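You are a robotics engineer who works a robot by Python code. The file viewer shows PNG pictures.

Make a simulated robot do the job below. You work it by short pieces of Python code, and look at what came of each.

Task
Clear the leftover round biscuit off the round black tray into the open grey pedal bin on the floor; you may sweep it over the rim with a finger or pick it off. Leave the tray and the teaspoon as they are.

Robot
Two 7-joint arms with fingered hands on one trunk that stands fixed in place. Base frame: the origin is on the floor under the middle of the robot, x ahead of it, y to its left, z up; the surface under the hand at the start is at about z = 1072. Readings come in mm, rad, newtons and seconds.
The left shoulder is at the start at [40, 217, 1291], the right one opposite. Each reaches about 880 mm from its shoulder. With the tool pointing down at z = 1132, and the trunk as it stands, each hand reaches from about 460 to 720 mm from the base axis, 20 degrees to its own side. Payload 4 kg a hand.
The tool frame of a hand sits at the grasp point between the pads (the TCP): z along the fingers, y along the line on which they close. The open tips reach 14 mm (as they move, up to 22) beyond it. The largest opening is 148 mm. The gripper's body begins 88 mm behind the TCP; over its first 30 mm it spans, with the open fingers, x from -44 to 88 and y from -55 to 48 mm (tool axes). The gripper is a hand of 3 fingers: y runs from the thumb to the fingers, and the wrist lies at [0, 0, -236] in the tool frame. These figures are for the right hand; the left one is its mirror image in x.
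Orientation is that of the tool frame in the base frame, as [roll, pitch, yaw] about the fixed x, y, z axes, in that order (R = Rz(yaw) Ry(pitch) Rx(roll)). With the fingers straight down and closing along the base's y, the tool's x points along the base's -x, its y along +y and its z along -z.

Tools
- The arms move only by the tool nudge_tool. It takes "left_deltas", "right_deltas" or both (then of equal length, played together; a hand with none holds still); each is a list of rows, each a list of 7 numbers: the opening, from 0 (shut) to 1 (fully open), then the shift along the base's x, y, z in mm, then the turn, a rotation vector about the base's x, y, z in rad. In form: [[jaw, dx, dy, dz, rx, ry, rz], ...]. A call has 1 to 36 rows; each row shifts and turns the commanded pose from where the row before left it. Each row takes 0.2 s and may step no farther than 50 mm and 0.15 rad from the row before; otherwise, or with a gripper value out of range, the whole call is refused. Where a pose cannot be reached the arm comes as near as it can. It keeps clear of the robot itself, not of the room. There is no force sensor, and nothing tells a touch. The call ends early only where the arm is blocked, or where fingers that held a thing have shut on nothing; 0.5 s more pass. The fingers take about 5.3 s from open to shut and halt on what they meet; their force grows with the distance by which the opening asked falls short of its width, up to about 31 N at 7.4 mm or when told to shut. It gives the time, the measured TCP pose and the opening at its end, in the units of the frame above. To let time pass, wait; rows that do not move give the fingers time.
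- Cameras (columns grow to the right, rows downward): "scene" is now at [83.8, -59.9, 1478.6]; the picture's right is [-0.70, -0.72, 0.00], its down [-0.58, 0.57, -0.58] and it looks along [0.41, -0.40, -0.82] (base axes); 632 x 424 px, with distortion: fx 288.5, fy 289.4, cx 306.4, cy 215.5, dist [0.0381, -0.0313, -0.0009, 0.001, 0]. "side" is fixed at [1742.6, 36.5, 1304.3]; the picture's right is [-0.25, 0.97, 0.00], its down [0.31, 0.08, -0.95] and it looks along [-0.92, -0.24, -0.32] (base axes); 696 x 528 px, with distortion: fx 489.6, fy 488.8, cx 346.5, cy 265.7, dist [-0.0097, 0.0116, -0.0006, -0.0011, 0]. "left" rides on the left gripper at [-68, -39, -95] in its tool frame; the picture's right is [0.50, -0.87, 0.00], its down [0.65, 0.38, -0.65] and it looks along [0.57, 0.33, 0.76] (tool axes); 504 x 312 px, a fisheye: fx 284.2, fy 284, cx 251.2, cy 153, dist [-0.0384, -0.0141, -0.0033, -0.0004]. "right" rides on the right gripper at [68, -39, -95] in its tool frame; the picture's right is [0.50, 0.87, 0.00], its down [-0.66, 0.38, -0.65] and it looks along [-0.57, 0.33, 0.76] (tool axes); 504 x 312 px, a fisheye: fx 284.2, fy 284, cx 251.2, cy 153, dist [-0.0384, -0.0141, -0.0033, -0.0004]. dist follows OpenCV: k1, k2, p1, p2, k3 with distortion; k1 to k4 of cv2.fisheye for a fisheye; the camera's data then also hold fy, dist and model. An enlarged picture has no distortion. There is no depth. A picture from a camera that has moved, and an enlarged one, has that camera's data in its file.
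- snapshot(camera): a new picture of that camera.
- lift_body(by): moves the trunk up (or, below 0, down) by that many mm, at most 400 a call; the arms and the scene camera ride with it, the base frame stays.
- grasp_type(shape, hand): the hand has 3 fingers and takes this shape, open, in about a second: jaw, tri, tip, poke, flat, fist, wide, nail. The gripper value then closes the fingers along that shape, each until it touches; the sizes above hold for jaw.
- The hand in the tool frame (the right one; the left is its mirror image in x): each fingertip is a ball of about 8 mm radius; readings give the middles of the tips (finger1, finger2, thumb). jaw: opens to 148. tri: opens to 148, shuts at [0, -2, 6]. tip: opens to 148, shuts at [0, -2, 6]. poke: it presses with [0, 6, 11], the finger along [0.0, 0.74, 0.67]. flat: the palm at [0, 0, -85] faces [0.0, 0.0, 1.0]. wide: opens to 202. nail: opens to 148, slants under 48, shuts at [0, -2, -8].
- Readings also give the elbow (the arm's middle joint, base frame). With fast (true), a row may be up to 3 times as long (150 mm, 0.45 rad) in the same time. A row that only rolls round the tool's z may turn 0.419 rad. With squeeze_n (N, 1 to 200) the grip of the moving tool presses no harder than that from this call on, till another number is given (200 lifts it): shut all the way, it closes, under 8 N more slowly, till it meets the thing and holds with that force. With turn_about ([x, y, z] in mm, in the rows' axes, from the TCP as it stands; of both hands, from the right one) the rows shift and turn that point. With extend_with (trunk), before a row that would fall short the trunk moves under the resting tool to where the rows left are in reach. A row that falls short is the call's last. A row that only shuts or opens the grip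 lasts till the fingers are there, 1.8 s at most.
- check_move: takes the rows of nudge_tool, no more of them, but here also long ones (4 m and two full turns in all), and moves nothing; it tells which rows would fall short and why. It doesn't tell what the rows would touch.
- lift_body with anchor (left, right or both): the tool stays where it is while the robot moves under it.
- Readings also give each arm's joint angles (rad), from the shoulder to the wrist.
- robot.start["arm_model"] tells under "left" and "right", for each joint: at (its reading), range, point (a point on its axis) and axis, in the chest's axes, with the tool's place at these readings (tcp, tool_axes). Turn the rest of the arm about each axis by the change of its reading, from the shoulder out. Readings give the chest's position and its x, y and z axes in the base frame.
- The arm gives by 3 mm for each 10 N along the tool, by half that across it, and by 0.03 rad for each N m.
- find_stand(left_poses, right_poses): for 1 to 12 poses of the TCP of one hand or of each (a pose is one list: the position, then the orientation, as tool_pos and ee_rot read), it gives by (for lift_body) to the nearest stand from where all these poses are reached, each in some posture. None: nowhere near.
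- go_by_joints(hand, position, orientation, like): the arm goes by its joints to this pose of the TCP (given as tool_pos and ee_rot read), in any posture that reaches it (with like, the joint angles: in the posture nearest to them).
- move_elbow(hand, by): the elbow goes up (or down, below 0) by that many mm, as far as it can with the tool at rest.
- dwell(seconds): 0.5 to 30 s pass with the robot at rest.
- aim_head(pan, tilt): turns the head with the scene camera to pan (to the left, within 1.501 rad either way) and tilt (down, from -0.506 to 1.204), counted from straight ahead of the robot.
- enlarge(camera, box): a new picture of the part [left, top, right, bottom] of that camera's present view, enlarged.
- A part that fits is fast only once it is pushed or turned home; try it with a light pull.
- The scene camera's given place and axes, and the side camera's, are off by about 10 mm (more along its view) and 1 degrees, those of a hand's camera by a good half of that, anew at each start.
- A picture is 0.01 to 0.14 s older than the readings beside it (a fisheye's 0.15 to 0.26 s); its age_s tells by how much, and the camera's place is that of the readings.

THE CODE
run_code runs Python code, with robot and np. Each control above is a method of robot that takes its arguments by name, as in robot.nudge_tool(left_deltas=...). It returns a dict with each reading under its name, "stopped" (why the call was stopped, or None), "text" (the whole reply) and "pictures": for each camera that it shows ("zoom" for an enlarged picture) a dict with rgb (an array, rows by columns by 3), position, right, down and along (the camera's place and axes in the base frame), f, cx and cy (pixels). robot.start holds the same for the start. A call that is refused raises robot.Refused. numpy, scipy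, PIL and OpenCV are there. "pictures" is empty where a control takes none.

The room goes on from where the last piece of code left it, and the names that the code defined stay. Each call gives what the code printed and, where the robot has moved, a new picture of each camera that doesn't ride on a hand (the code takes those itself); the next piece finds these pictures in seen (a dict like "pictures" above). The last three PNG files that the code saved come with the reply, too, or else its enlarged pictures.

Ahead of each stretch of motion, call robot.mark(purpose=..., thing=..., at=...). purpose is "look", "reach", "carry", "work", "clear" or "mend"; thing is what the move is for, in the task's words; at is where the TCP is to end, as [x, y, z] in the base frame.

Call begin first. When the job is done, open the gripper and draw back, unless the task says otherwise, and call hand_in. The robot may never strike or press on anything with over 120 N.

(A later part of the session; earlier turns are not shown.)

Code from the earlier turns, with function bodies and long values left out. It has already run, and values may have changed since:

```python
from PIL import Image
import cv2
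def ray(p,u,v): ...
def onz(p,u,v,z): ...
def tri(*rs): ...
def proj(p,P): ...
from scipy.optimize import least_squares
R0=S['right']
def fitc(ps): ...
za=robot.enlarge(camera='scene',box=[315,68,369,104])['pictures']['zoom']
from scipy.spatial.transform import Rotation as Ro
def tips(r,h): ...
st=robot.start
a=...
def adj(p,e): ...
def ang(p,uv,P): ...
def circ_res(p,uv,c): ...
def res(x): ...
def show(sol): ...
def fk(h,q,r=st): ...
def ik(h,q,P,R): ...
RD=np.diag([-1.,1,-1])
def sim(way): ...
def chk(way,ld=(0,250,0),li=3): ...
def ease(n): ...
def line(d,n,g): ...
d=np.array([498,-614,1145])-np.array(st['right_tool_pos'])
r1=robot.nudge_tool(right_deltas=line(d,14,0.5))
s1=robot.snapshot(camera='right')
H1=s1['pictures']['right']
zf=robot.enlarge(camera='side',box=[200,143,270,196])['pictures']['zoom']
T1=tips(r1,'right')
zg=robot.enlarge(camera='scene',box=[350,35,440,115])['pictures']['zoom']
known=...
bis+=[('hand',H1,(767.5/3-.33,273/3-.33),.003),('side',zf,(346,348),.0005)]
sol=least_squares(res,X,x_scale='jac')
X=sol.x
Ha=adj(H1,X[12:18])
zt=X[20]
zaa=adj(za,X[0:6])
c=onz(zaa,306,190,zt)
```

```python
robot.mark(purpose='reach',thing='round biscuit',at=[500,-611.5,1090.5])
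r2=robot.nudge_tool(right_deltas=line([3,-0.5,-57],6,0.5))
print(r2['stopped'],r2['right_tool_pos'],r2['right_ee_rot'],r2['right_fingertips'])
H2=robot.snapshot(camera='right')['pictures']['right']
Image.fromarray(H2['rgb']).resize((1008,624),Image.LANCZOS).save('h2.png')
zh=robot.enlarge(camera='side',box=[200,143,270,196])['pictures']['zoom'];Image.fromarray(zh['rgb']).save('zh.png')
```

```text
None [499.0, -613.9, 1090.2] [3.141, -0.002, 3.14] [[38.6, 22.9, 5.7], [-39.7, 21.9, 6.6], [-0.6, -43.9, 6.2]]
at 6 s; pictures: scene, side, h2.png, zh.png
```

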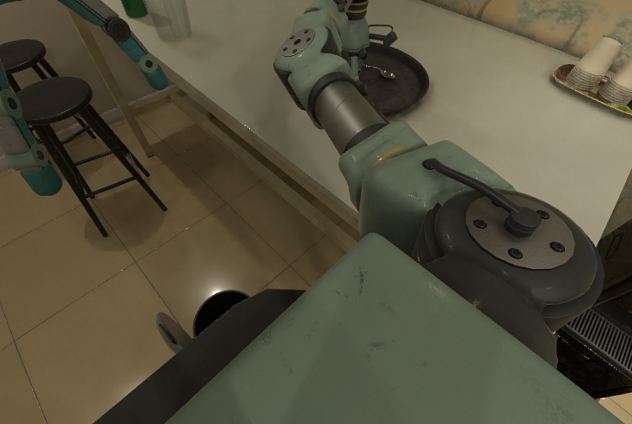

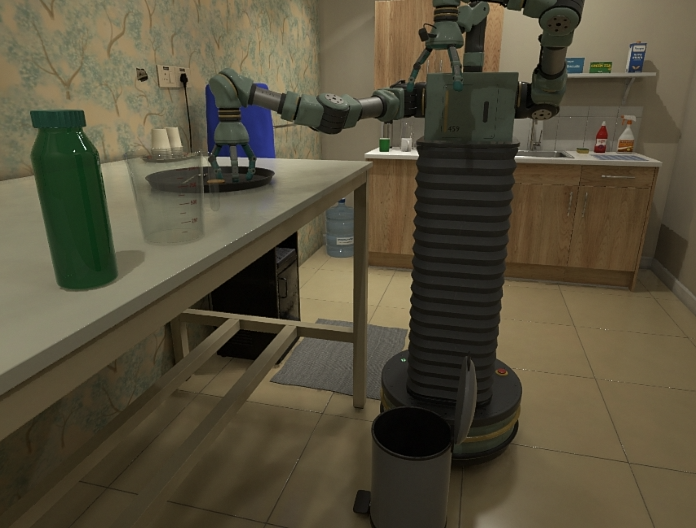

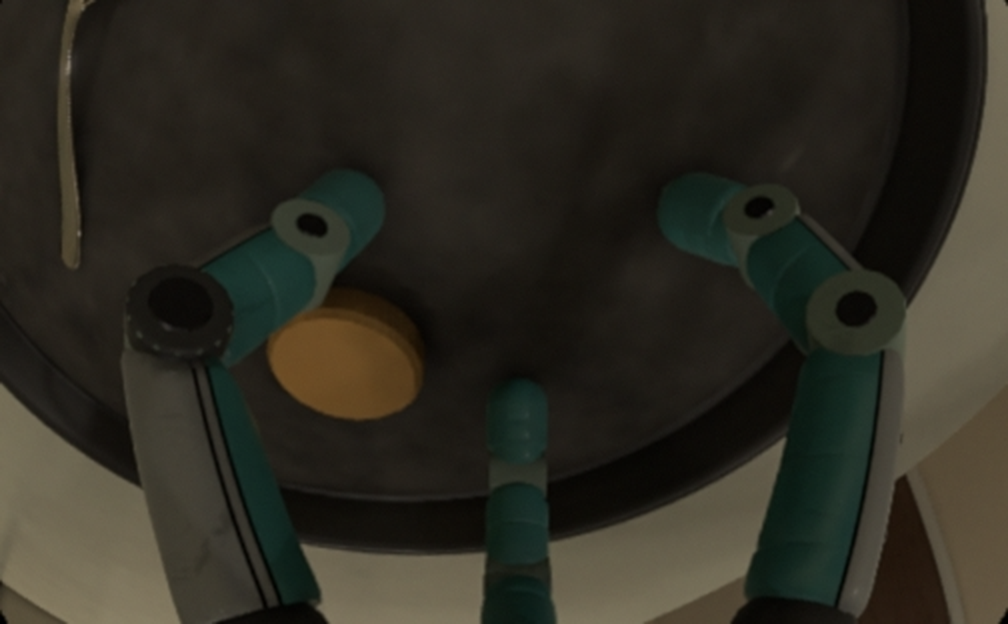

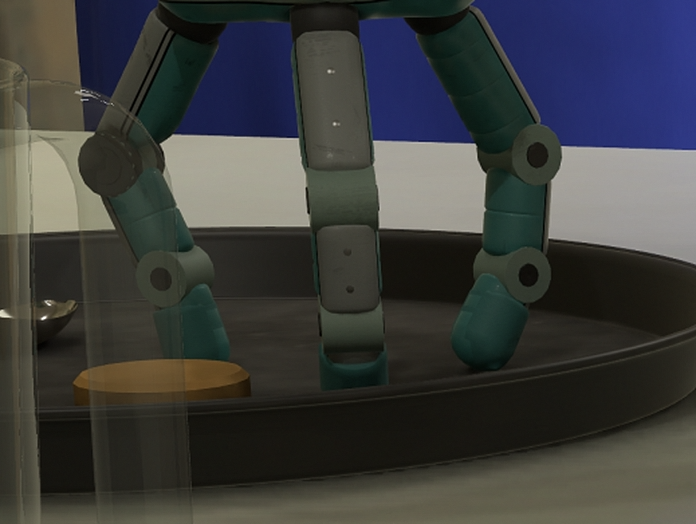

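```python
H2=robot.snapshot(camera='right')['pictures']['right']
Hb=adj(H2,X[12:18]);zha=adj(zh,X[6:12])
print(H2['position'])
print(tri(ray(Hb,345/2-.25,363/2-.25),ray(zha,162,372)))
print(fitc([onz(Hb,u/2-.25,v/2-.25,1087) for u,v in [(268,350),(290,392),(355,419),(405,405),(423,375),(395,325),(335,306)]]))
print('spoon end',onz(Hb,71/2,266/2,1080),onz(Ha,208/3,276/3,1080),tri(ray(Hb,71/2,266/2),ray(Ha,208/3,276/3)))
print('spoon neck',onz(Hb,73/2,10/2,1088))
print('tray floor edge',fitc([onz(Hb,u/2,v/2,1076) for u,v in [(905,50),(890,160),(770,357),(680,425),(580,470),(440,497),(330,495),(120,410),(20,300)]]))
zi=robot.enlarge(camera='scene',box=[350,35,440,115])['pictures']['zoom']
Image.fromarray(np.hstack([zg['rgb'],zi['rgb']])).save('cmp.png')
Image.fromarray(H2['rgb']).resize((1008,624),Image.LANCZOS).save('h2.png')
```

```text
[ 431.3 -653.  1184.8]
(array([ 545.3, -643.2, 1087.5]), [1.13416360221001, 1.1341636022100947])
(array([ 547. , -642.1,   23.2]), np.float64(0.8465575932693561))
spoon end [ 565.2 -739.  1080. ] [ 570.9 -739.2 1080. ] (array([ 580.3, -745.9, 1068.6]), [1.2801750565339076, 1.2801750565338725])
spoon neck [ 476.3 -742.  1088. ]
tray floor edge (array([ 500.7, -672.6,  149.6]), np.float64(4.717243894475189))
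at 6 s; pictures: cmp.png, h2.png
```

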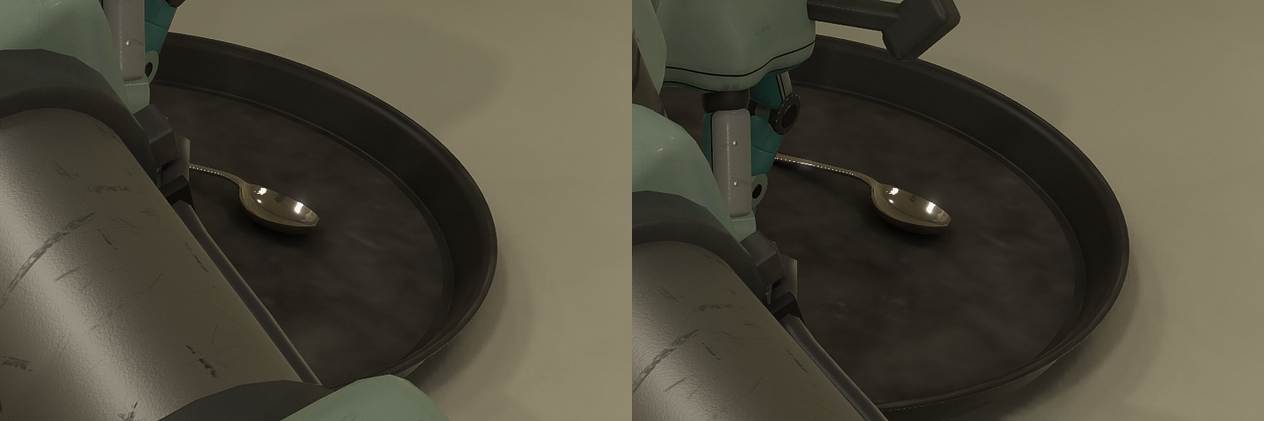

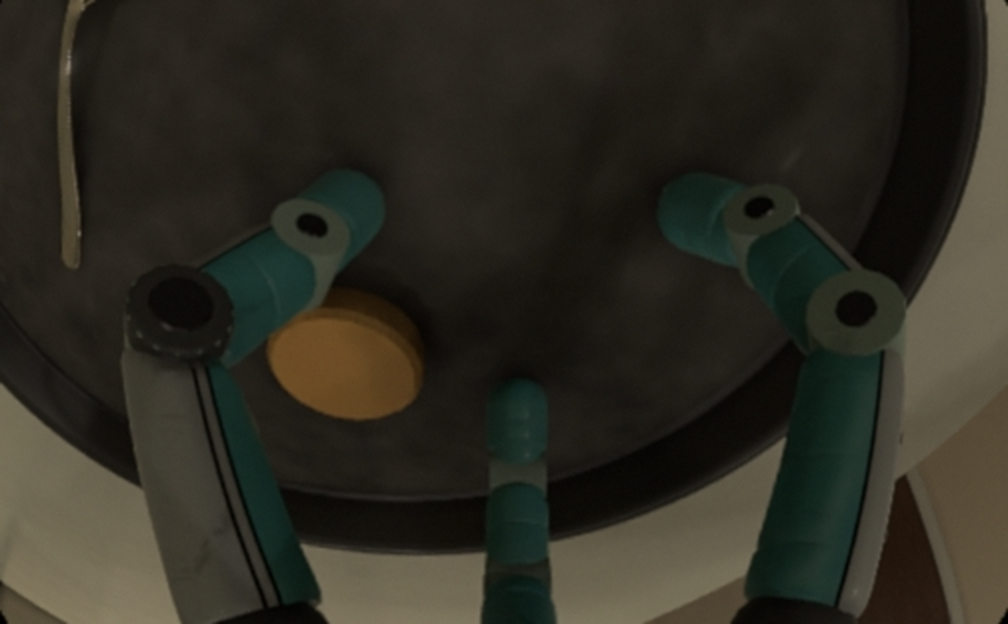

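```python
print(r2['right_joint angles'],r2['chest position'])
q=r2['right_joint angles'];p,R,pts=fk('right',q,r2);print(p,pts,np.linalg.norm(pts[5]-pts[1]))
for q4 in (0.035,0.15,0.3,0.45,0.6,0.75):
    qq=list(q);qq[3]=q4;pp=fk('right',qq,r2)[2];print(q4,np.linalg.norm(pp[5]-pp[1]))
u=np.array([506,-425,0.]);u/=np.linalg.norm(u);ax=np.cross([0,0,-1],u)
for t in (0,0.04,0.07,0.09,0.11,0.14):
    print(t,robot.check_move(right_deltas=[[.5,0,0,20,0,0,0],[.5,47,-28.5,0,*(ax*t).tolist()],[.5,0,0,-20+31*t,0,0,0]])['text'])
```

```text
[1.433, 0.361, 1.133, 0.932, 1.084, 2.386, -0.527] [5.0, -1.9, 1291.5]
[ 494.4 -610.8 1094. ] [[  40.1 -145.7 1292.3]
 [  40.1 -215.9 1292.3]
 [ 141.7 -254.6 1278.1]
 [ 370.8 -370.4 1259. ]
 [ 428.4 -442.9 1273.9]
 [ 493.7 -611.2 1329.7]
 [ 493.8 -611.1 1274.7]] 602.7884036092099
0.035 643.9761202345737
0.15 645.7558030979656
0.3 644.9278017813004
0.45 640.5401938470565
0.6 632.6190322915072
0.75 621.2114495417565
0 right hand would fall short: row 2, 3 (row 2: the arm is stretched; short by 14.0 mm and 0.0 rad; no clear posture reaches the last pose from here; it does with the tool turned by [-0.192, -0.192, 0.0] rad about the base axes; with extend_with the robot looks for a place from which the rows are in reach)
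right fingertips at the last pose, as now bent (base frame): [[508.0, -619.0, 1083.0], [586.0, -619.0, 1083.0], [547.0, -686.0, 1083.0]]
0.04 right hand would fall short: row 2, 3 (row 2: the arm is stretched; short by 6.0 mm and 0.0 rad; no clear posture reaches the last pose from here; it does with the tool turned by [-0.192, -0.192, 0.0] rad about the base axes; with extend_with the robot looks for a place from which the rows are in reach)
right fingertips at the last pose, as now bent (base frame): [[508.0, -619.0, 1082.0], [586.0, -619.0, 1085.0], [547.0, -686.0, 1085.0]]
0.07 every row is in reach
right fingertips at the last pose, as now bent (base frame): [[508.0, -619.0, 1082.0], [586.0, -619.0, 1086.0], [547.0, -686.0, 1087.0]]
0.09 every row is in reach
right fingertips at the last pose, as now bent (base frame): [[508.0, -620.0, 1082.0], [586.0, -619.0, 1087.0], [547.0, -686.0, 1088.0]]
0.11 every row is in reach
right fingertips at the last pose, as now bent (base frame): [[508.0, -620.0, 1081.0], [586.0, -619.0, 1088.0], [547.0, -686.0, 1089.0]]
0.14 every row is in reach
right fingertips at the last pose, as now bent (base frame): [[509.0, -620.0, 1081.0], [586.0, -620.0, 1089.0], [547.0, -686.0, 1091.0]]
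at 6 s; pictures: scene, side
```

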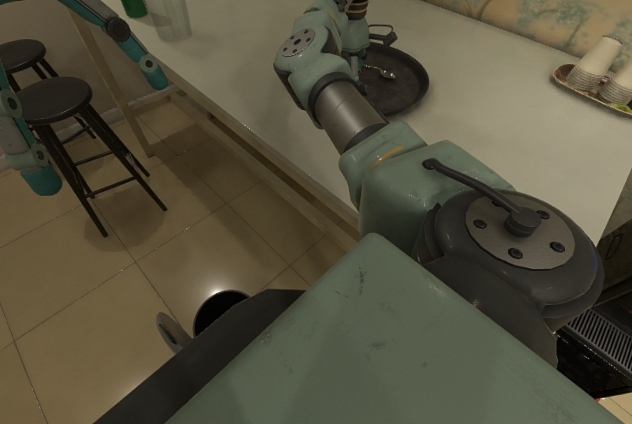

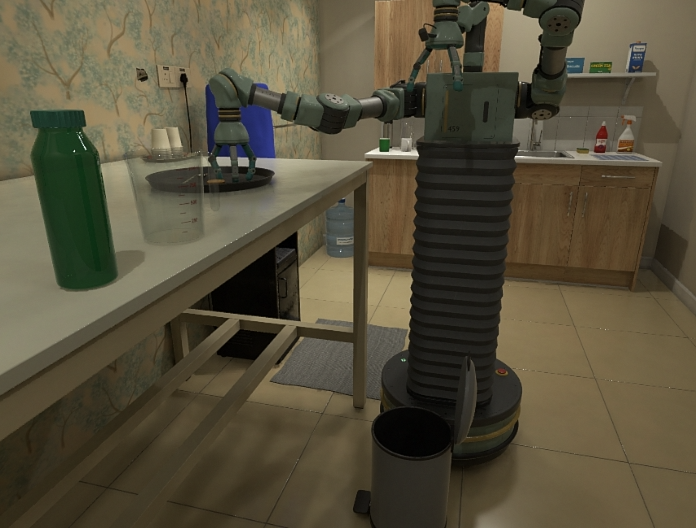

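```python
t=0.062
D=np.array([47,-28.5,0])-2.5*u
w=np.r_[ease(7),0,0];zz=np.diff([0,3,5.5,6.5,6.5,6,5,3.5,2.2,1.6])
rows=[[0.5,float(D[0]*a_),float(D[1]*a_),float(b_),*(ax*t*a_).tolist()] for a_,b_ in zip(w,zz)]
c=robot.check_move(right_deltas=rows)['text'];print(c)
if c.startswith('every'):
    robot.mark(purpose='mend',thing='round biscuit',at=[544,-641,1091.5])
    r3=robot.nudge_tool(right_deltas=rows)
    print(r3['stopped'],r3['right_tool_pos'],r3['right_ee_rot'],r3['right_fingertips'],r3['right_joint angles'],tips(r3,'right'))
    H3=robot.snapshot(camera='right')['pictures']['right']
    Image.fromarray(H3['rgb']).resize((1008,624),Image.LANCZOS).save('h3.png')
    zj=robot.enlarge(camera='side',box=[185,150,250,199])['pictures']['zoom'];Image.fromarray(zj['rgb']).save('zj.png')
```

```text
every row is in reach
right fingertips at the last pose, as now bent (base frame): [[506.0, -618.0, 1082.0], [584.0, -618.0, 1085.0], [545.0, -685.0, 1086.0]]
None [544.6, -639.3, 1092.9] [-3.105, 0.041, -3.139] [[39.9, 23.0, 5.9], [-39.7, 21.9, 6.6], [-0.6, -43.9, 6.2]] [1.531, 0.546, 1.033, 0.415, 1.398, 2.098, -0.047] [[ 505.  -616.6 1084.5]
 [ 584.5 -617.6 1087.1]
 [ 545.5 -683.4 1088.3]]
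at 8 s; pictures: scene, side, h3.png, zj.png
```

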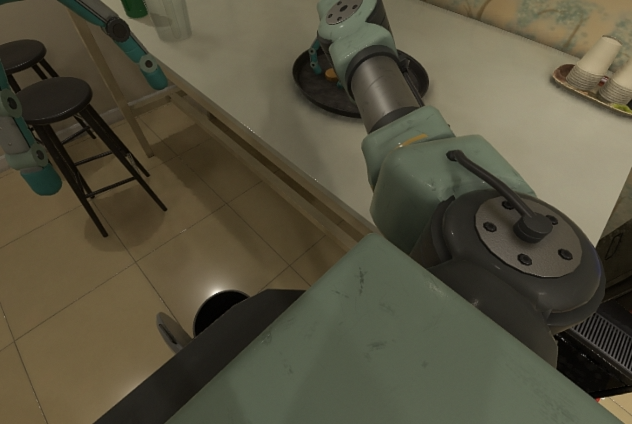

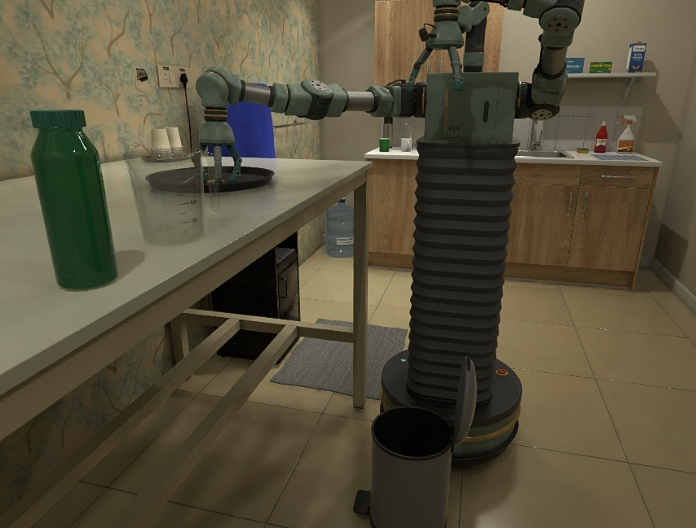

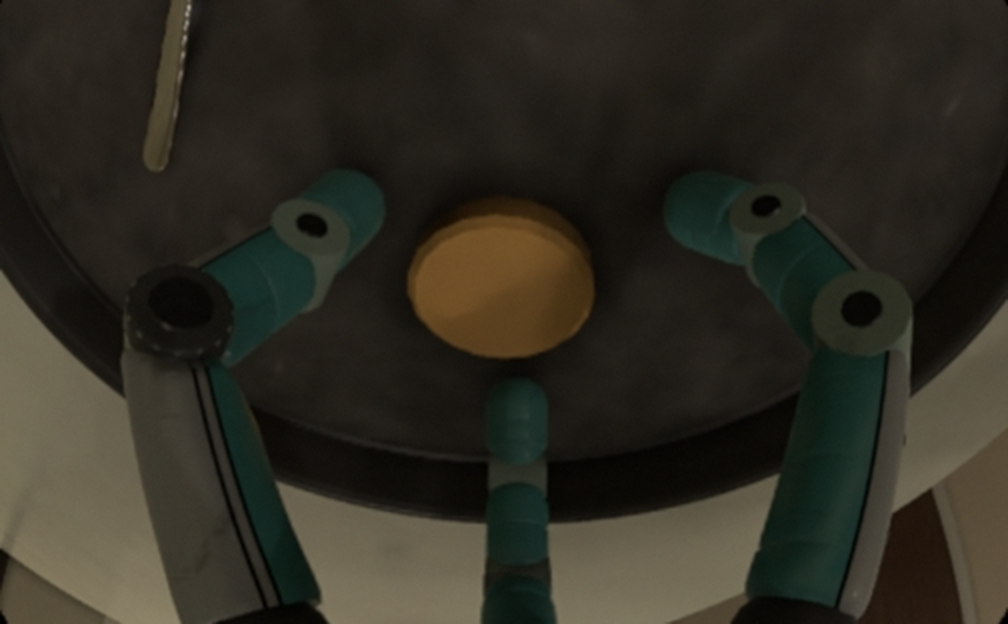

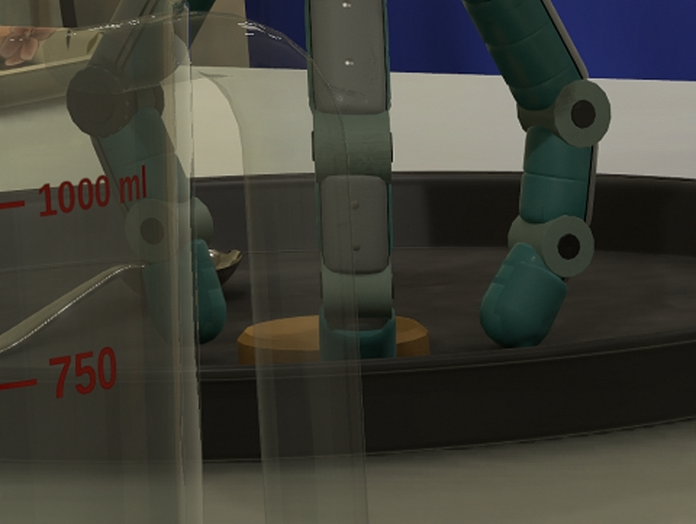

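```python
zk=robot.enlarge(camera='side',box=[195,168,241,190])['pictures']['zoom']
im=np.clip((zk['rgb']/255.)**0.7*1.6*255,0,255).astype(np.uint8);im=cv2.resize(im,None,fx=2,fy=2,interpolation=cv2.INTER_CUBIC)
zka=adj(zk,X[6:12]);T3=tips(r3,'right')
for P in T3:
    c=2*proj(zka,P)[0];rr=2*8*zk['f']/((P-zka['position'])@zka['along']);cv2.circle(im,tuple(np.round(c).astype(int).tolist()),int(rr),(255,255,0),1);print(c,rr)
for q_ in 2*proj(zka,np.array([546,-642.5,1086.2])+np.stack([23.5*np.cos(a),23.5*np.sin(a),0*a],1))[::4]: cv2.circle(im,tuple(np.round(q_).astype(int).tolist()),1,(255,0,0),1)
Image.fromarray(im).save('zk.png')
zl=robot.enlarge(camera='scene',box=[300,50,354,90])['pictures']['zoom'];Image.fromarray(zl['rgb']).save('zl.png')
Hc=adj(H3,X[12:18]);print(H3['position'],fitc([onz(Hc,u_/2-.25,v/2-.25,1086.3) for u_,v in [(408,285),(594,288),(503,358),(502,213),(435,333),(572,333)]]))
```

```text
[1136.3  552.5] 87.39252422251938
[692.7 666.1] 92.38132168950659
[247.2 551.5] 88.83144943630747
[ 473.2 -674.4 1185. ] (array([ 549. , -641.7,   23.1]), np.float64(0.5379940718237393))
at 8 s; pictures: zk.png, zl.png
```

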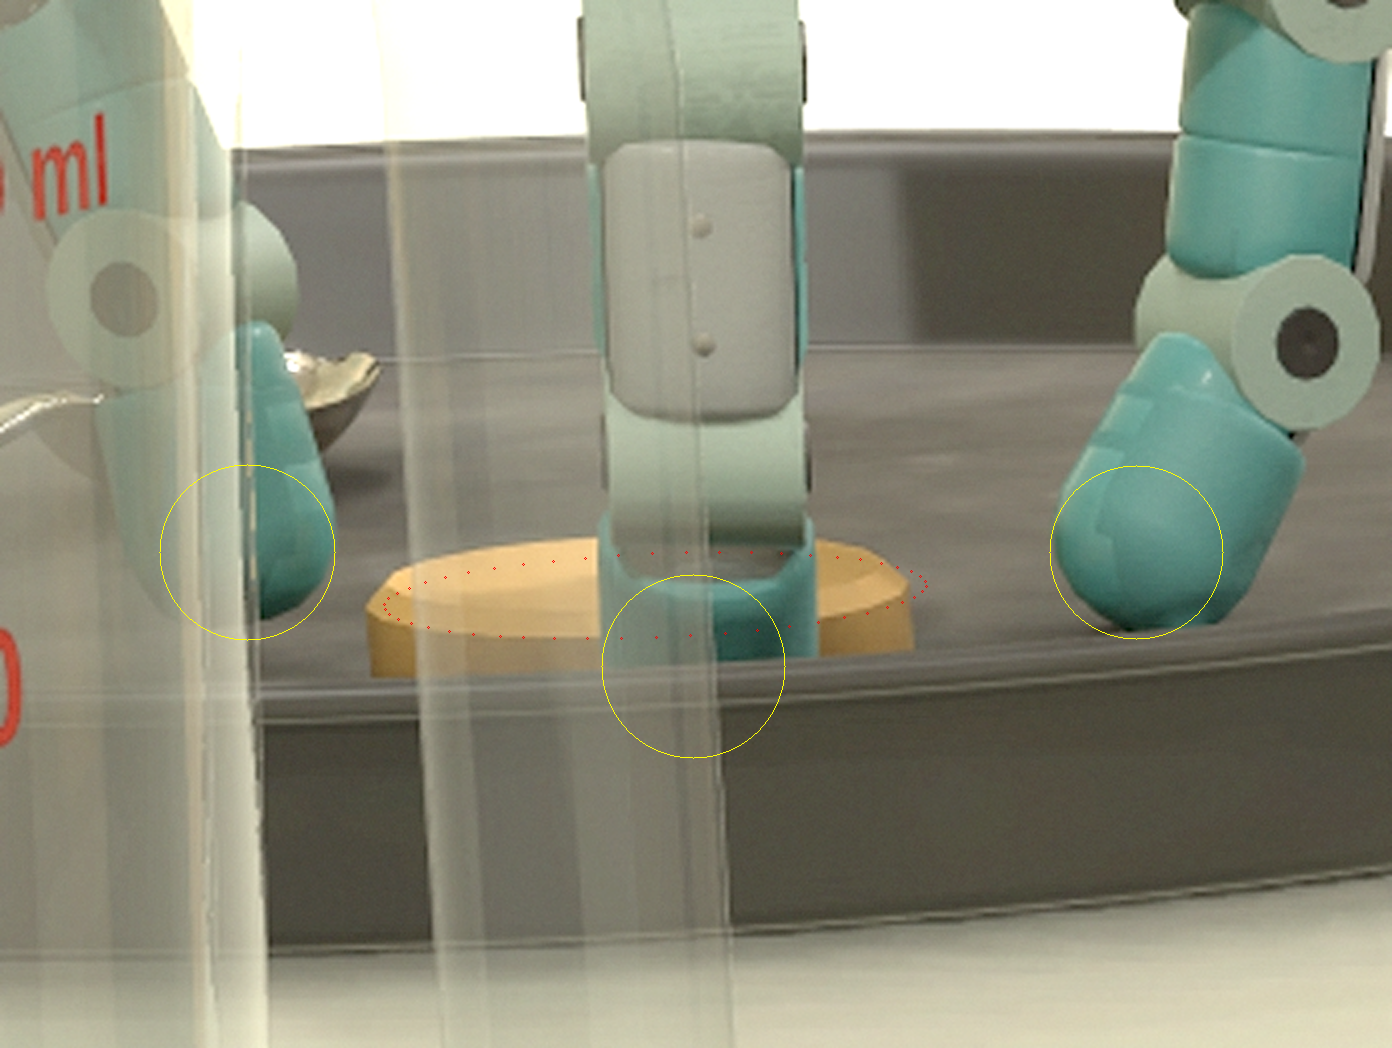

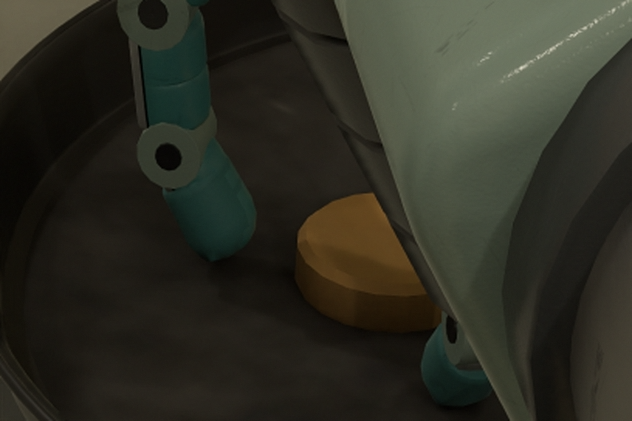

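```python
robot.mark(purpose='reach',thing='round biscuit',at=[544,-641,1091])
rv=(u*0.015/2).tolist()
r4=robot.nudge_tool(right_deltas=[[0.46,0,0,0,*rv],[0.42,0,0,-0.6,*rv],[0.38,0,0,-0.7,0,0,0],[0,0,0,0,0,0,0],[0,0,0,0,0,0,0]],squeeze_n=8)
print(r4['stopped'],r4['t'],r4['right_grip_width'],r4['right_tool_pos'],r4['right_ee_rot'],r4['right_fingertips'],tips(r4,'right'))
H4=robot.snapshot(camera='right')['pictures']['right']
Image.fromarray(H4['rgb']).resize((1008,624),Image.LANCZOS).save('h4.png')
zk=robot.enlarge(camera='side',box=[195,168,241,190])['pictures']['zoom'];Image.fromarray(zk['rgb']).save('zk.png')
```

```text
None 10.3 43.8 [545.3, -641.0, 1091.1] [-3.112, 0.056, -3.139] [[24.8, 14.2, 4.6], [-24.8, 14.8, 4.4], [-0.9, -27.7, 5.8]] [[ 520.8 -627.  1084.7]
 [ 570.3 -626.3 1087.7]
 [ 546.5 -668.9 1086.2]]
at 10 s; pictures: scene, side, h4.png, zk.png
```

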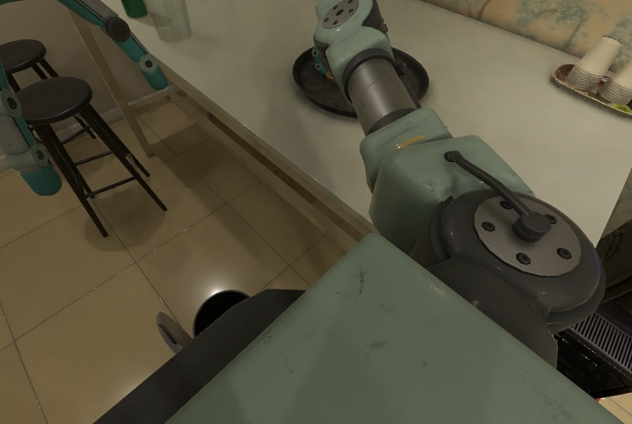

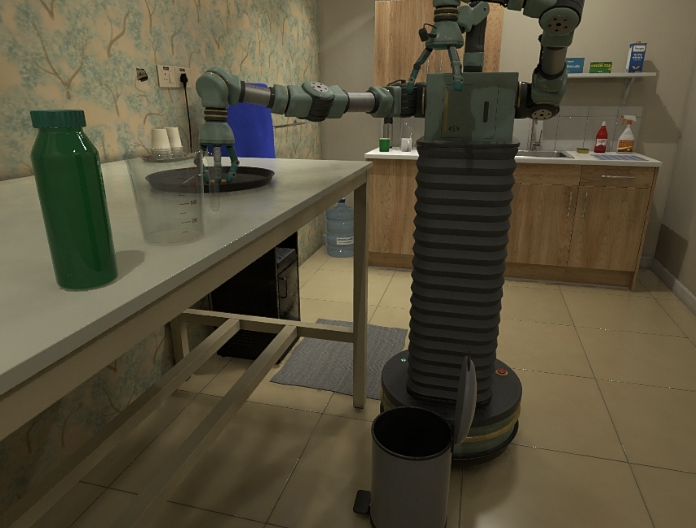

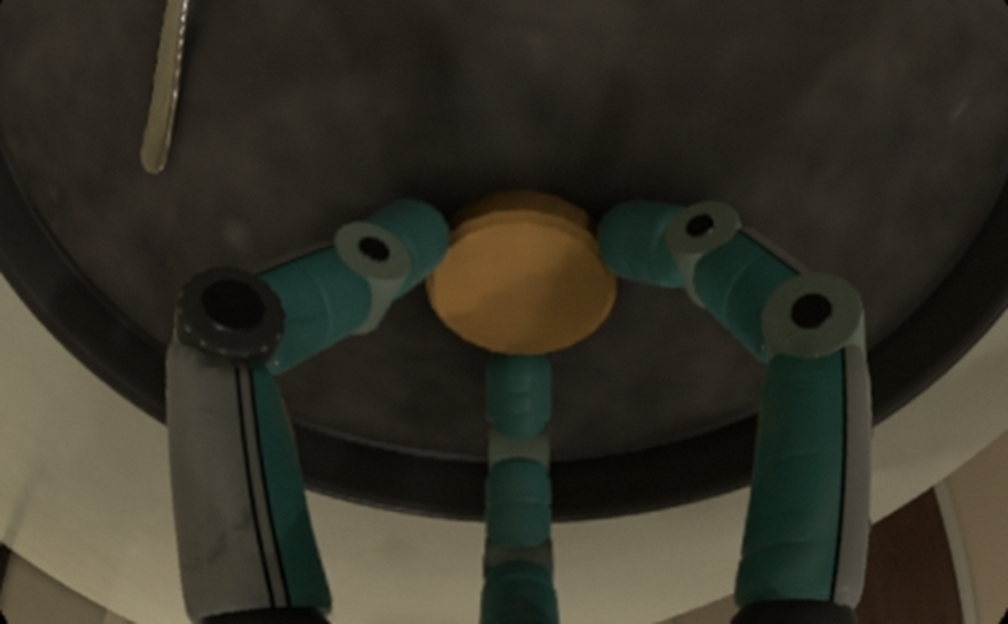

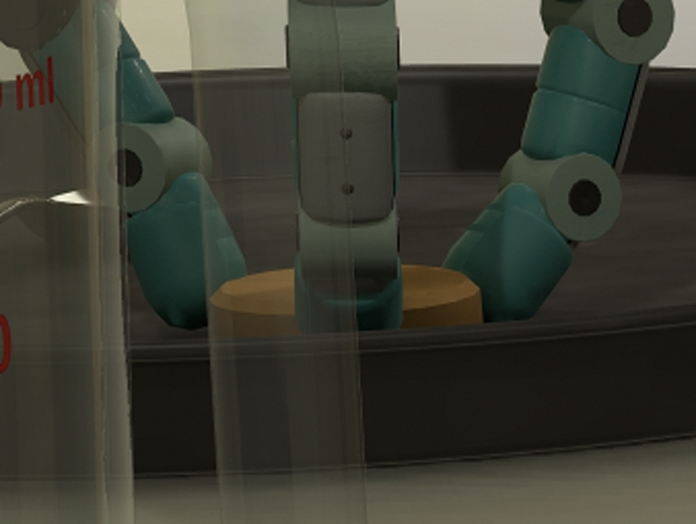

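```python
robot.mark(purpose='carry',thing='round biscuit',at=[542,-620,1141])
dz=[2,5,8,9,9,8,6,3];dy=[0,.5,1.5,3,4,5,4,3]
rows=[[0,-y_/7,y_,z_,0,0,0] for y_,z_ in zip(dy,dz)]
r5=robot.nudge_tool(right_deltas=rows)
print(r5['stopped'],r5['t'],r5['right_grip_width'],r5['right_tool_pos'],r5['right_ee_rot'],r5['right_fingertips'],r5['right_joint angles'],r5['right_elbow'])
H5=robot.snapshot(camera='right')['pictures']['right']
Image.fromarray(H5['rgb']).resize((1008,624),Image.LANCZOS).save('h5.png')
zk=robot.enlarge(camera='side',box=[185,143,255,196])['pictures']['zoom'];Image.fromarray(zk['rgb']).save('zk.png')
```

```text
stopped in row 6 (right hand): the held thing left the tool; the commanded pose is now the measured one 11.9 20.3 [544.2, -627.2, 1127.0] [-3.112, 0.056, -3.14] [[15.8, 8.9, 6.0], [-17.0, 9.2, 6.0], [-0.8, -18.2, 5.8]] [1.548, 0.476, 1.016, 0.592, 1.29, 2.251, -0.22] [354.0, -408.0, 1302.5]
at 12 s; pictures: scene, side, h5.png, zk.png
```

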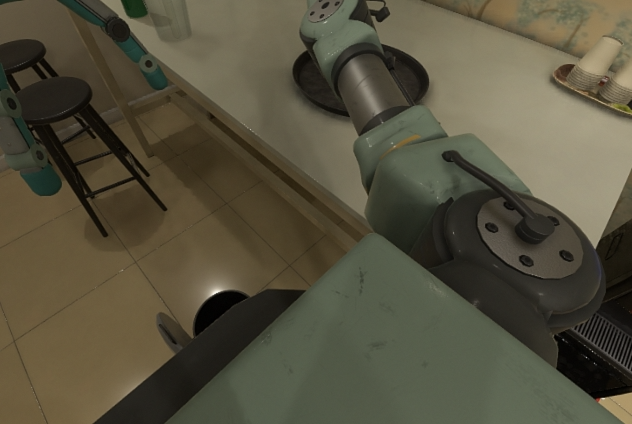

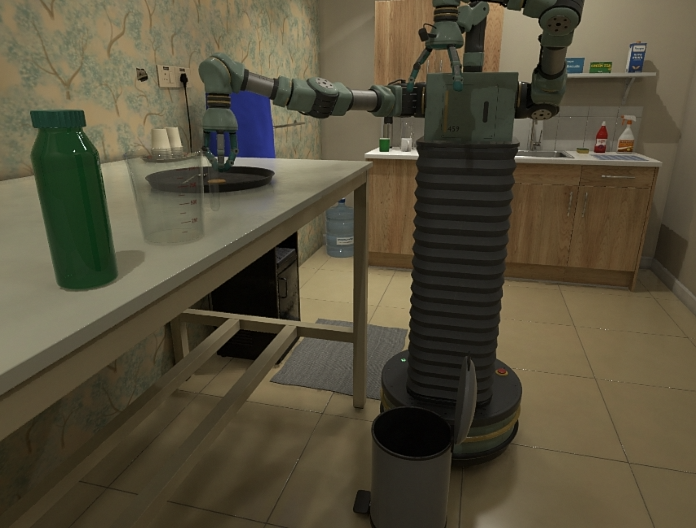

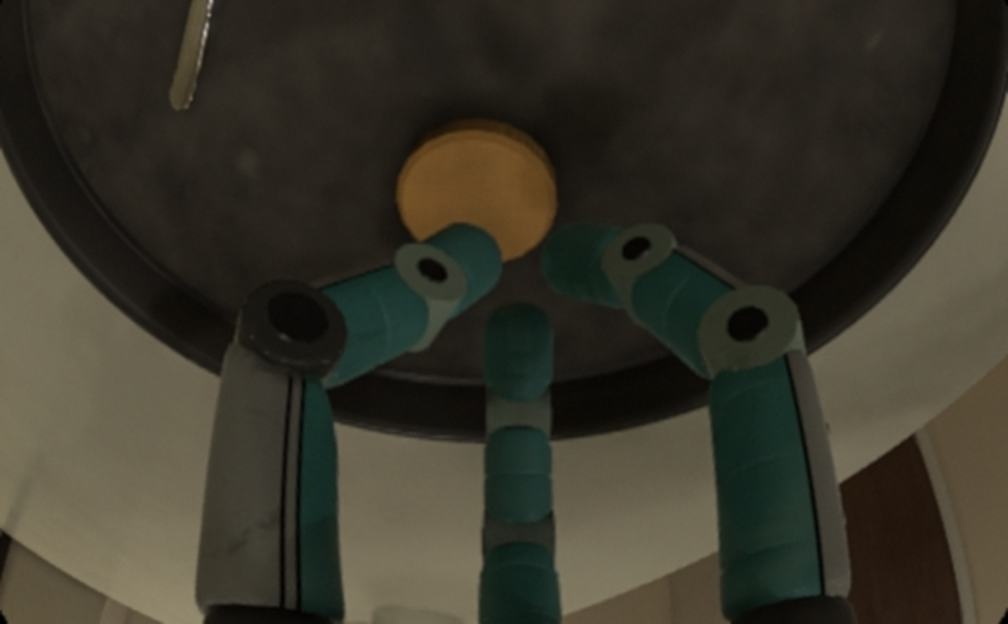

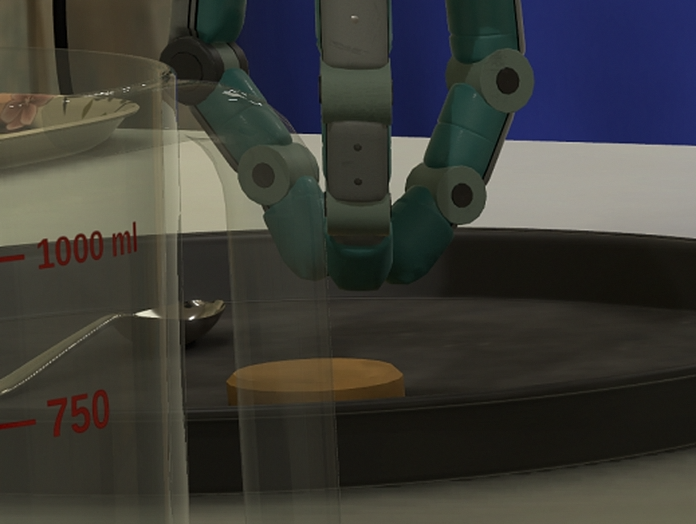

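```python
H5=robot.snapshot(camera='right')['pictures']['right']
Hd=adj(H5,X[12:18]);print(H5['position'])
print(fitc([onz(Hd,u_/2-.25,v/2-.25,1086.3) for u_,v in [(397,195),(557,198),(477,130),(420,149),(535,149),(415,237),(530,250)]]))
print(tri(ray(Hd,477/2-.25,198/2-.25),ray(adj(zk,X[6:12]),315,371.5)))
print(r5['right_tool_pos'],H5['position']-Ro.from_euler('xyz',r5['right_ee_rot']).apply([68,-39,-95]))
```

```text
[ 470.2 -665.  1217.8]
(array([ 548.4, -641.8,   23.4]), np.float64(0.7441933123775328))
(array([ 546. , -642.6, 1088.1]), [0.12334654611627796, 0.1233465461165356])
[544.2, -627.2, 1127.0] [ 543.4 -628.7 1125.6]
at 12 s; pictures: none, as the robot has not moved
```

```python
B=np.array([547,-642,0.]);cur=np.array([543.8,-628,1126.3]);tgt=B-19*u;tgt[2]=1092
Rt=Ro.from_euler('z',0.885).as_matrix()@RD
rv=Ro.from_matrix(Rt@Ro.from_euler('xyz',r5['right_ee_rot']).as_matrix().T).as_rotvec()
w=np.r_[ease(13),np.zeros(5)];wz=np.r_[np.zeros(9),ease(9)];D=tgt-cur
rows=[[0.66,float(D[0]*a_),float(D[1]*a_),float(D[2]*b_),*(rv*a_).tolist()] for a_,b_ in zip(w,wz)]
c=robot.check_move(right_deltas=rows)['text'];print(c)
if c.startswith('every'):
    robot.mark(purpose='mend',thing='round biscuit',at=tgt.tolist())
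    r6=robot.nudge_tool(right_deltas=rows)
    print(r6['stopped'],r6['right_grip_width'],r6['right_tool_pos'],r6['right_ee_rot'],r6['right_fingertips'],r6['right_joint angles'],tips(r6,'right'))
    H6=robot.snapshot(camera='right')['pictures']['right']
    Image.fromarray(H6['rgb']).resize((1008,624),Image.LANCZOS).save('h6.png')
    zj=robot.enlarge(camera='side',box=[185,150,260,199])['pictures']['zoom'];Image.fromarray(zj['rgb']).save('zj.png')
    zl=robot.enlarge(camera='scene',box=[295,50,365,100])['pictures']['zoom'];Image.fromarray(zl['rgb']).save('zl.png')
```

```text
every row is in reach
right fingertips at the last pose, as now bent (base frame): [[522.0, -632.0, 1086.0], [533.0, -619.0, 1085.0], [539.0, -636.0, 1086.0]]
None 96.2 [530.3, -628.3, 1091.4] [3.14, 0.004, -2.256] [[48.9, 28.0, 5.4], [-49.2, 27.7, 6.0], [0.4, -57.0, 6.2]] [1.511, 0.49, 1.105, 0.555, 1.243, 2.218, -1.086] [[ 477.7 -648.4 1085.8]
 [ 540.  -572.7 1085.6]
 [ 574.2 -664.7 1085.1]]
at 17 s; pictures: scene, side, h6.png, zj.png, zl.png
```

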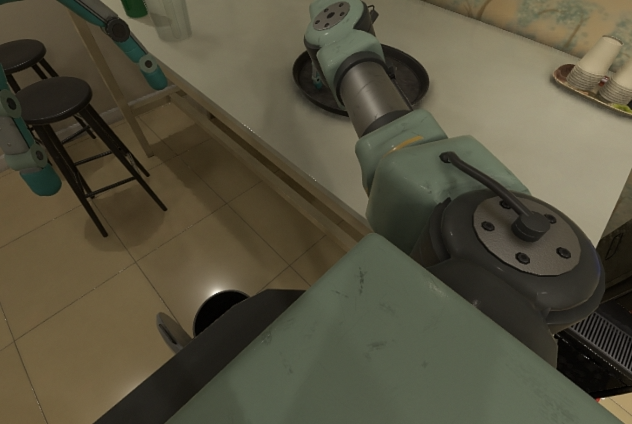

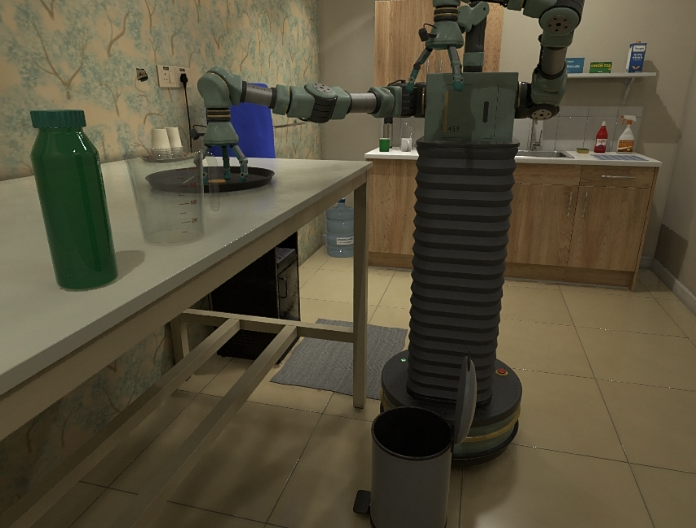

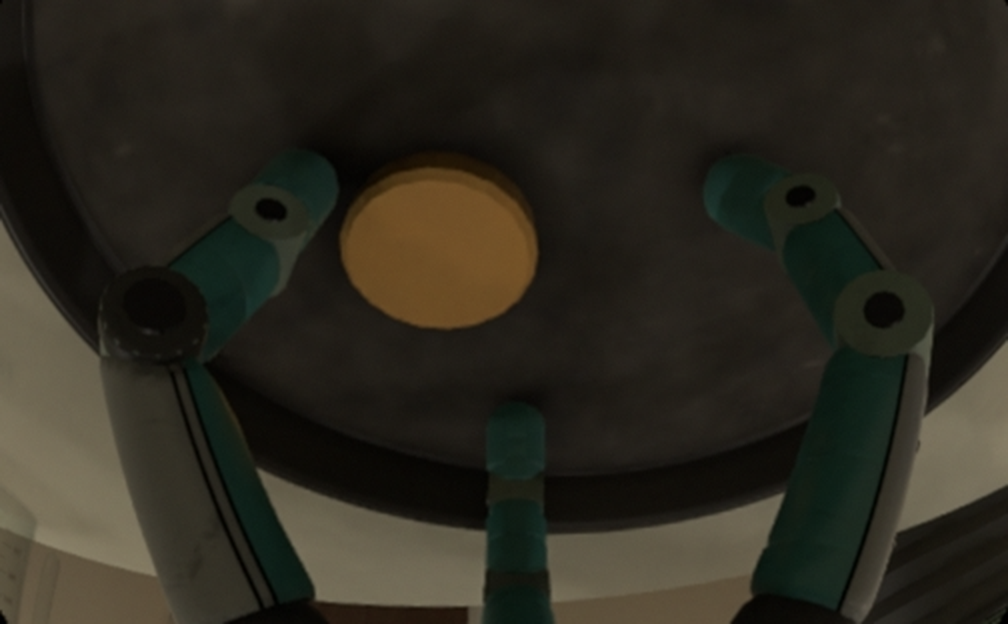

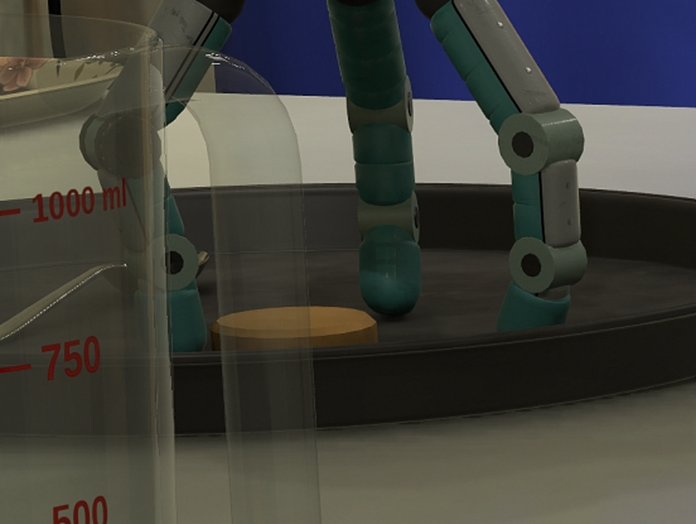

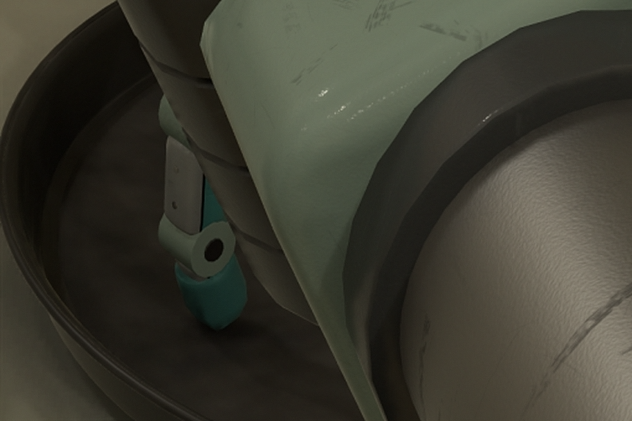

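```python
robot.mark(purpose='mend',thing='round biscuit',at=[532,-630,1088])
gs=np.linspace(0.66,0.345,10)[1:];dz=[-.5,-.5,0,0,0,0,0,-.7,-1.1]
rows=[[float(g),0,0,z_,0,0,0] for g,z_ in zip(gs,dz)]+[[0.345,0,0,-1.2,0,0,0]]
zm0=robot.enlarge(camera='side',box=[185,125,260,190])['pictures']['zoom']
r7=robot.nudge_tool(right_deltas=rows)
print(r7['stopped'],r7['right_grip_width'],r7['right_tool_pos'],r7['right_ee_rot'],r7['right_fingertips'],r7['right_joint angles'],tips(r7,'right'))
H7=robot.snapshot(camera='right')['pictures']['right'];print(H6['position'],H7['position'])
Image.fromarray(H7['rgb']).resize((1008,624),Image.LANCZOS).save('h7.png')
zm1=robot.enlarge(camera='side',box=[185,125,260,190])['pictures']['zoom'];Image.fromarray(np.hstack([zm0['rgb'],zm1['rgb']])).save('zm.png');print(zm1['f'])
zk=robot.enlarge(camera='side',box=[202,168,248,190])['pictures']['zoom']
Image.fromarray(cv2.resize(np.clip((zk['rgb']/255.)**0.7*1.6*255,0,255).astype(np.uint8),None,fx=2,fy=2,interpolation=cv2.INTER_CUBIC)).save('zk.png')
```

```text
None 51.8 [529.2, -630.1, 1090.4] [3.14, 0.002, -2.257] [[29.5, 17.6, 5.5], [-30.3, 16.5, 6.0], [0.3, -33.2, 6.0]] [1.511, 0.499, 1.105, 0.536, 1.253, 2.204, -1.07] [[ 496.9 -641.8 1084.9]
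 [ 535.6 -596.2 1084.5]
 [ 554.7 -651.4 1084.3]]
[ 516.7 -704.8 1185.3] [ 517.3 -705.3 1183.8]
3939.3
at 21 s; pictures: scene, side, h7.png, zm.png, zk.png
```

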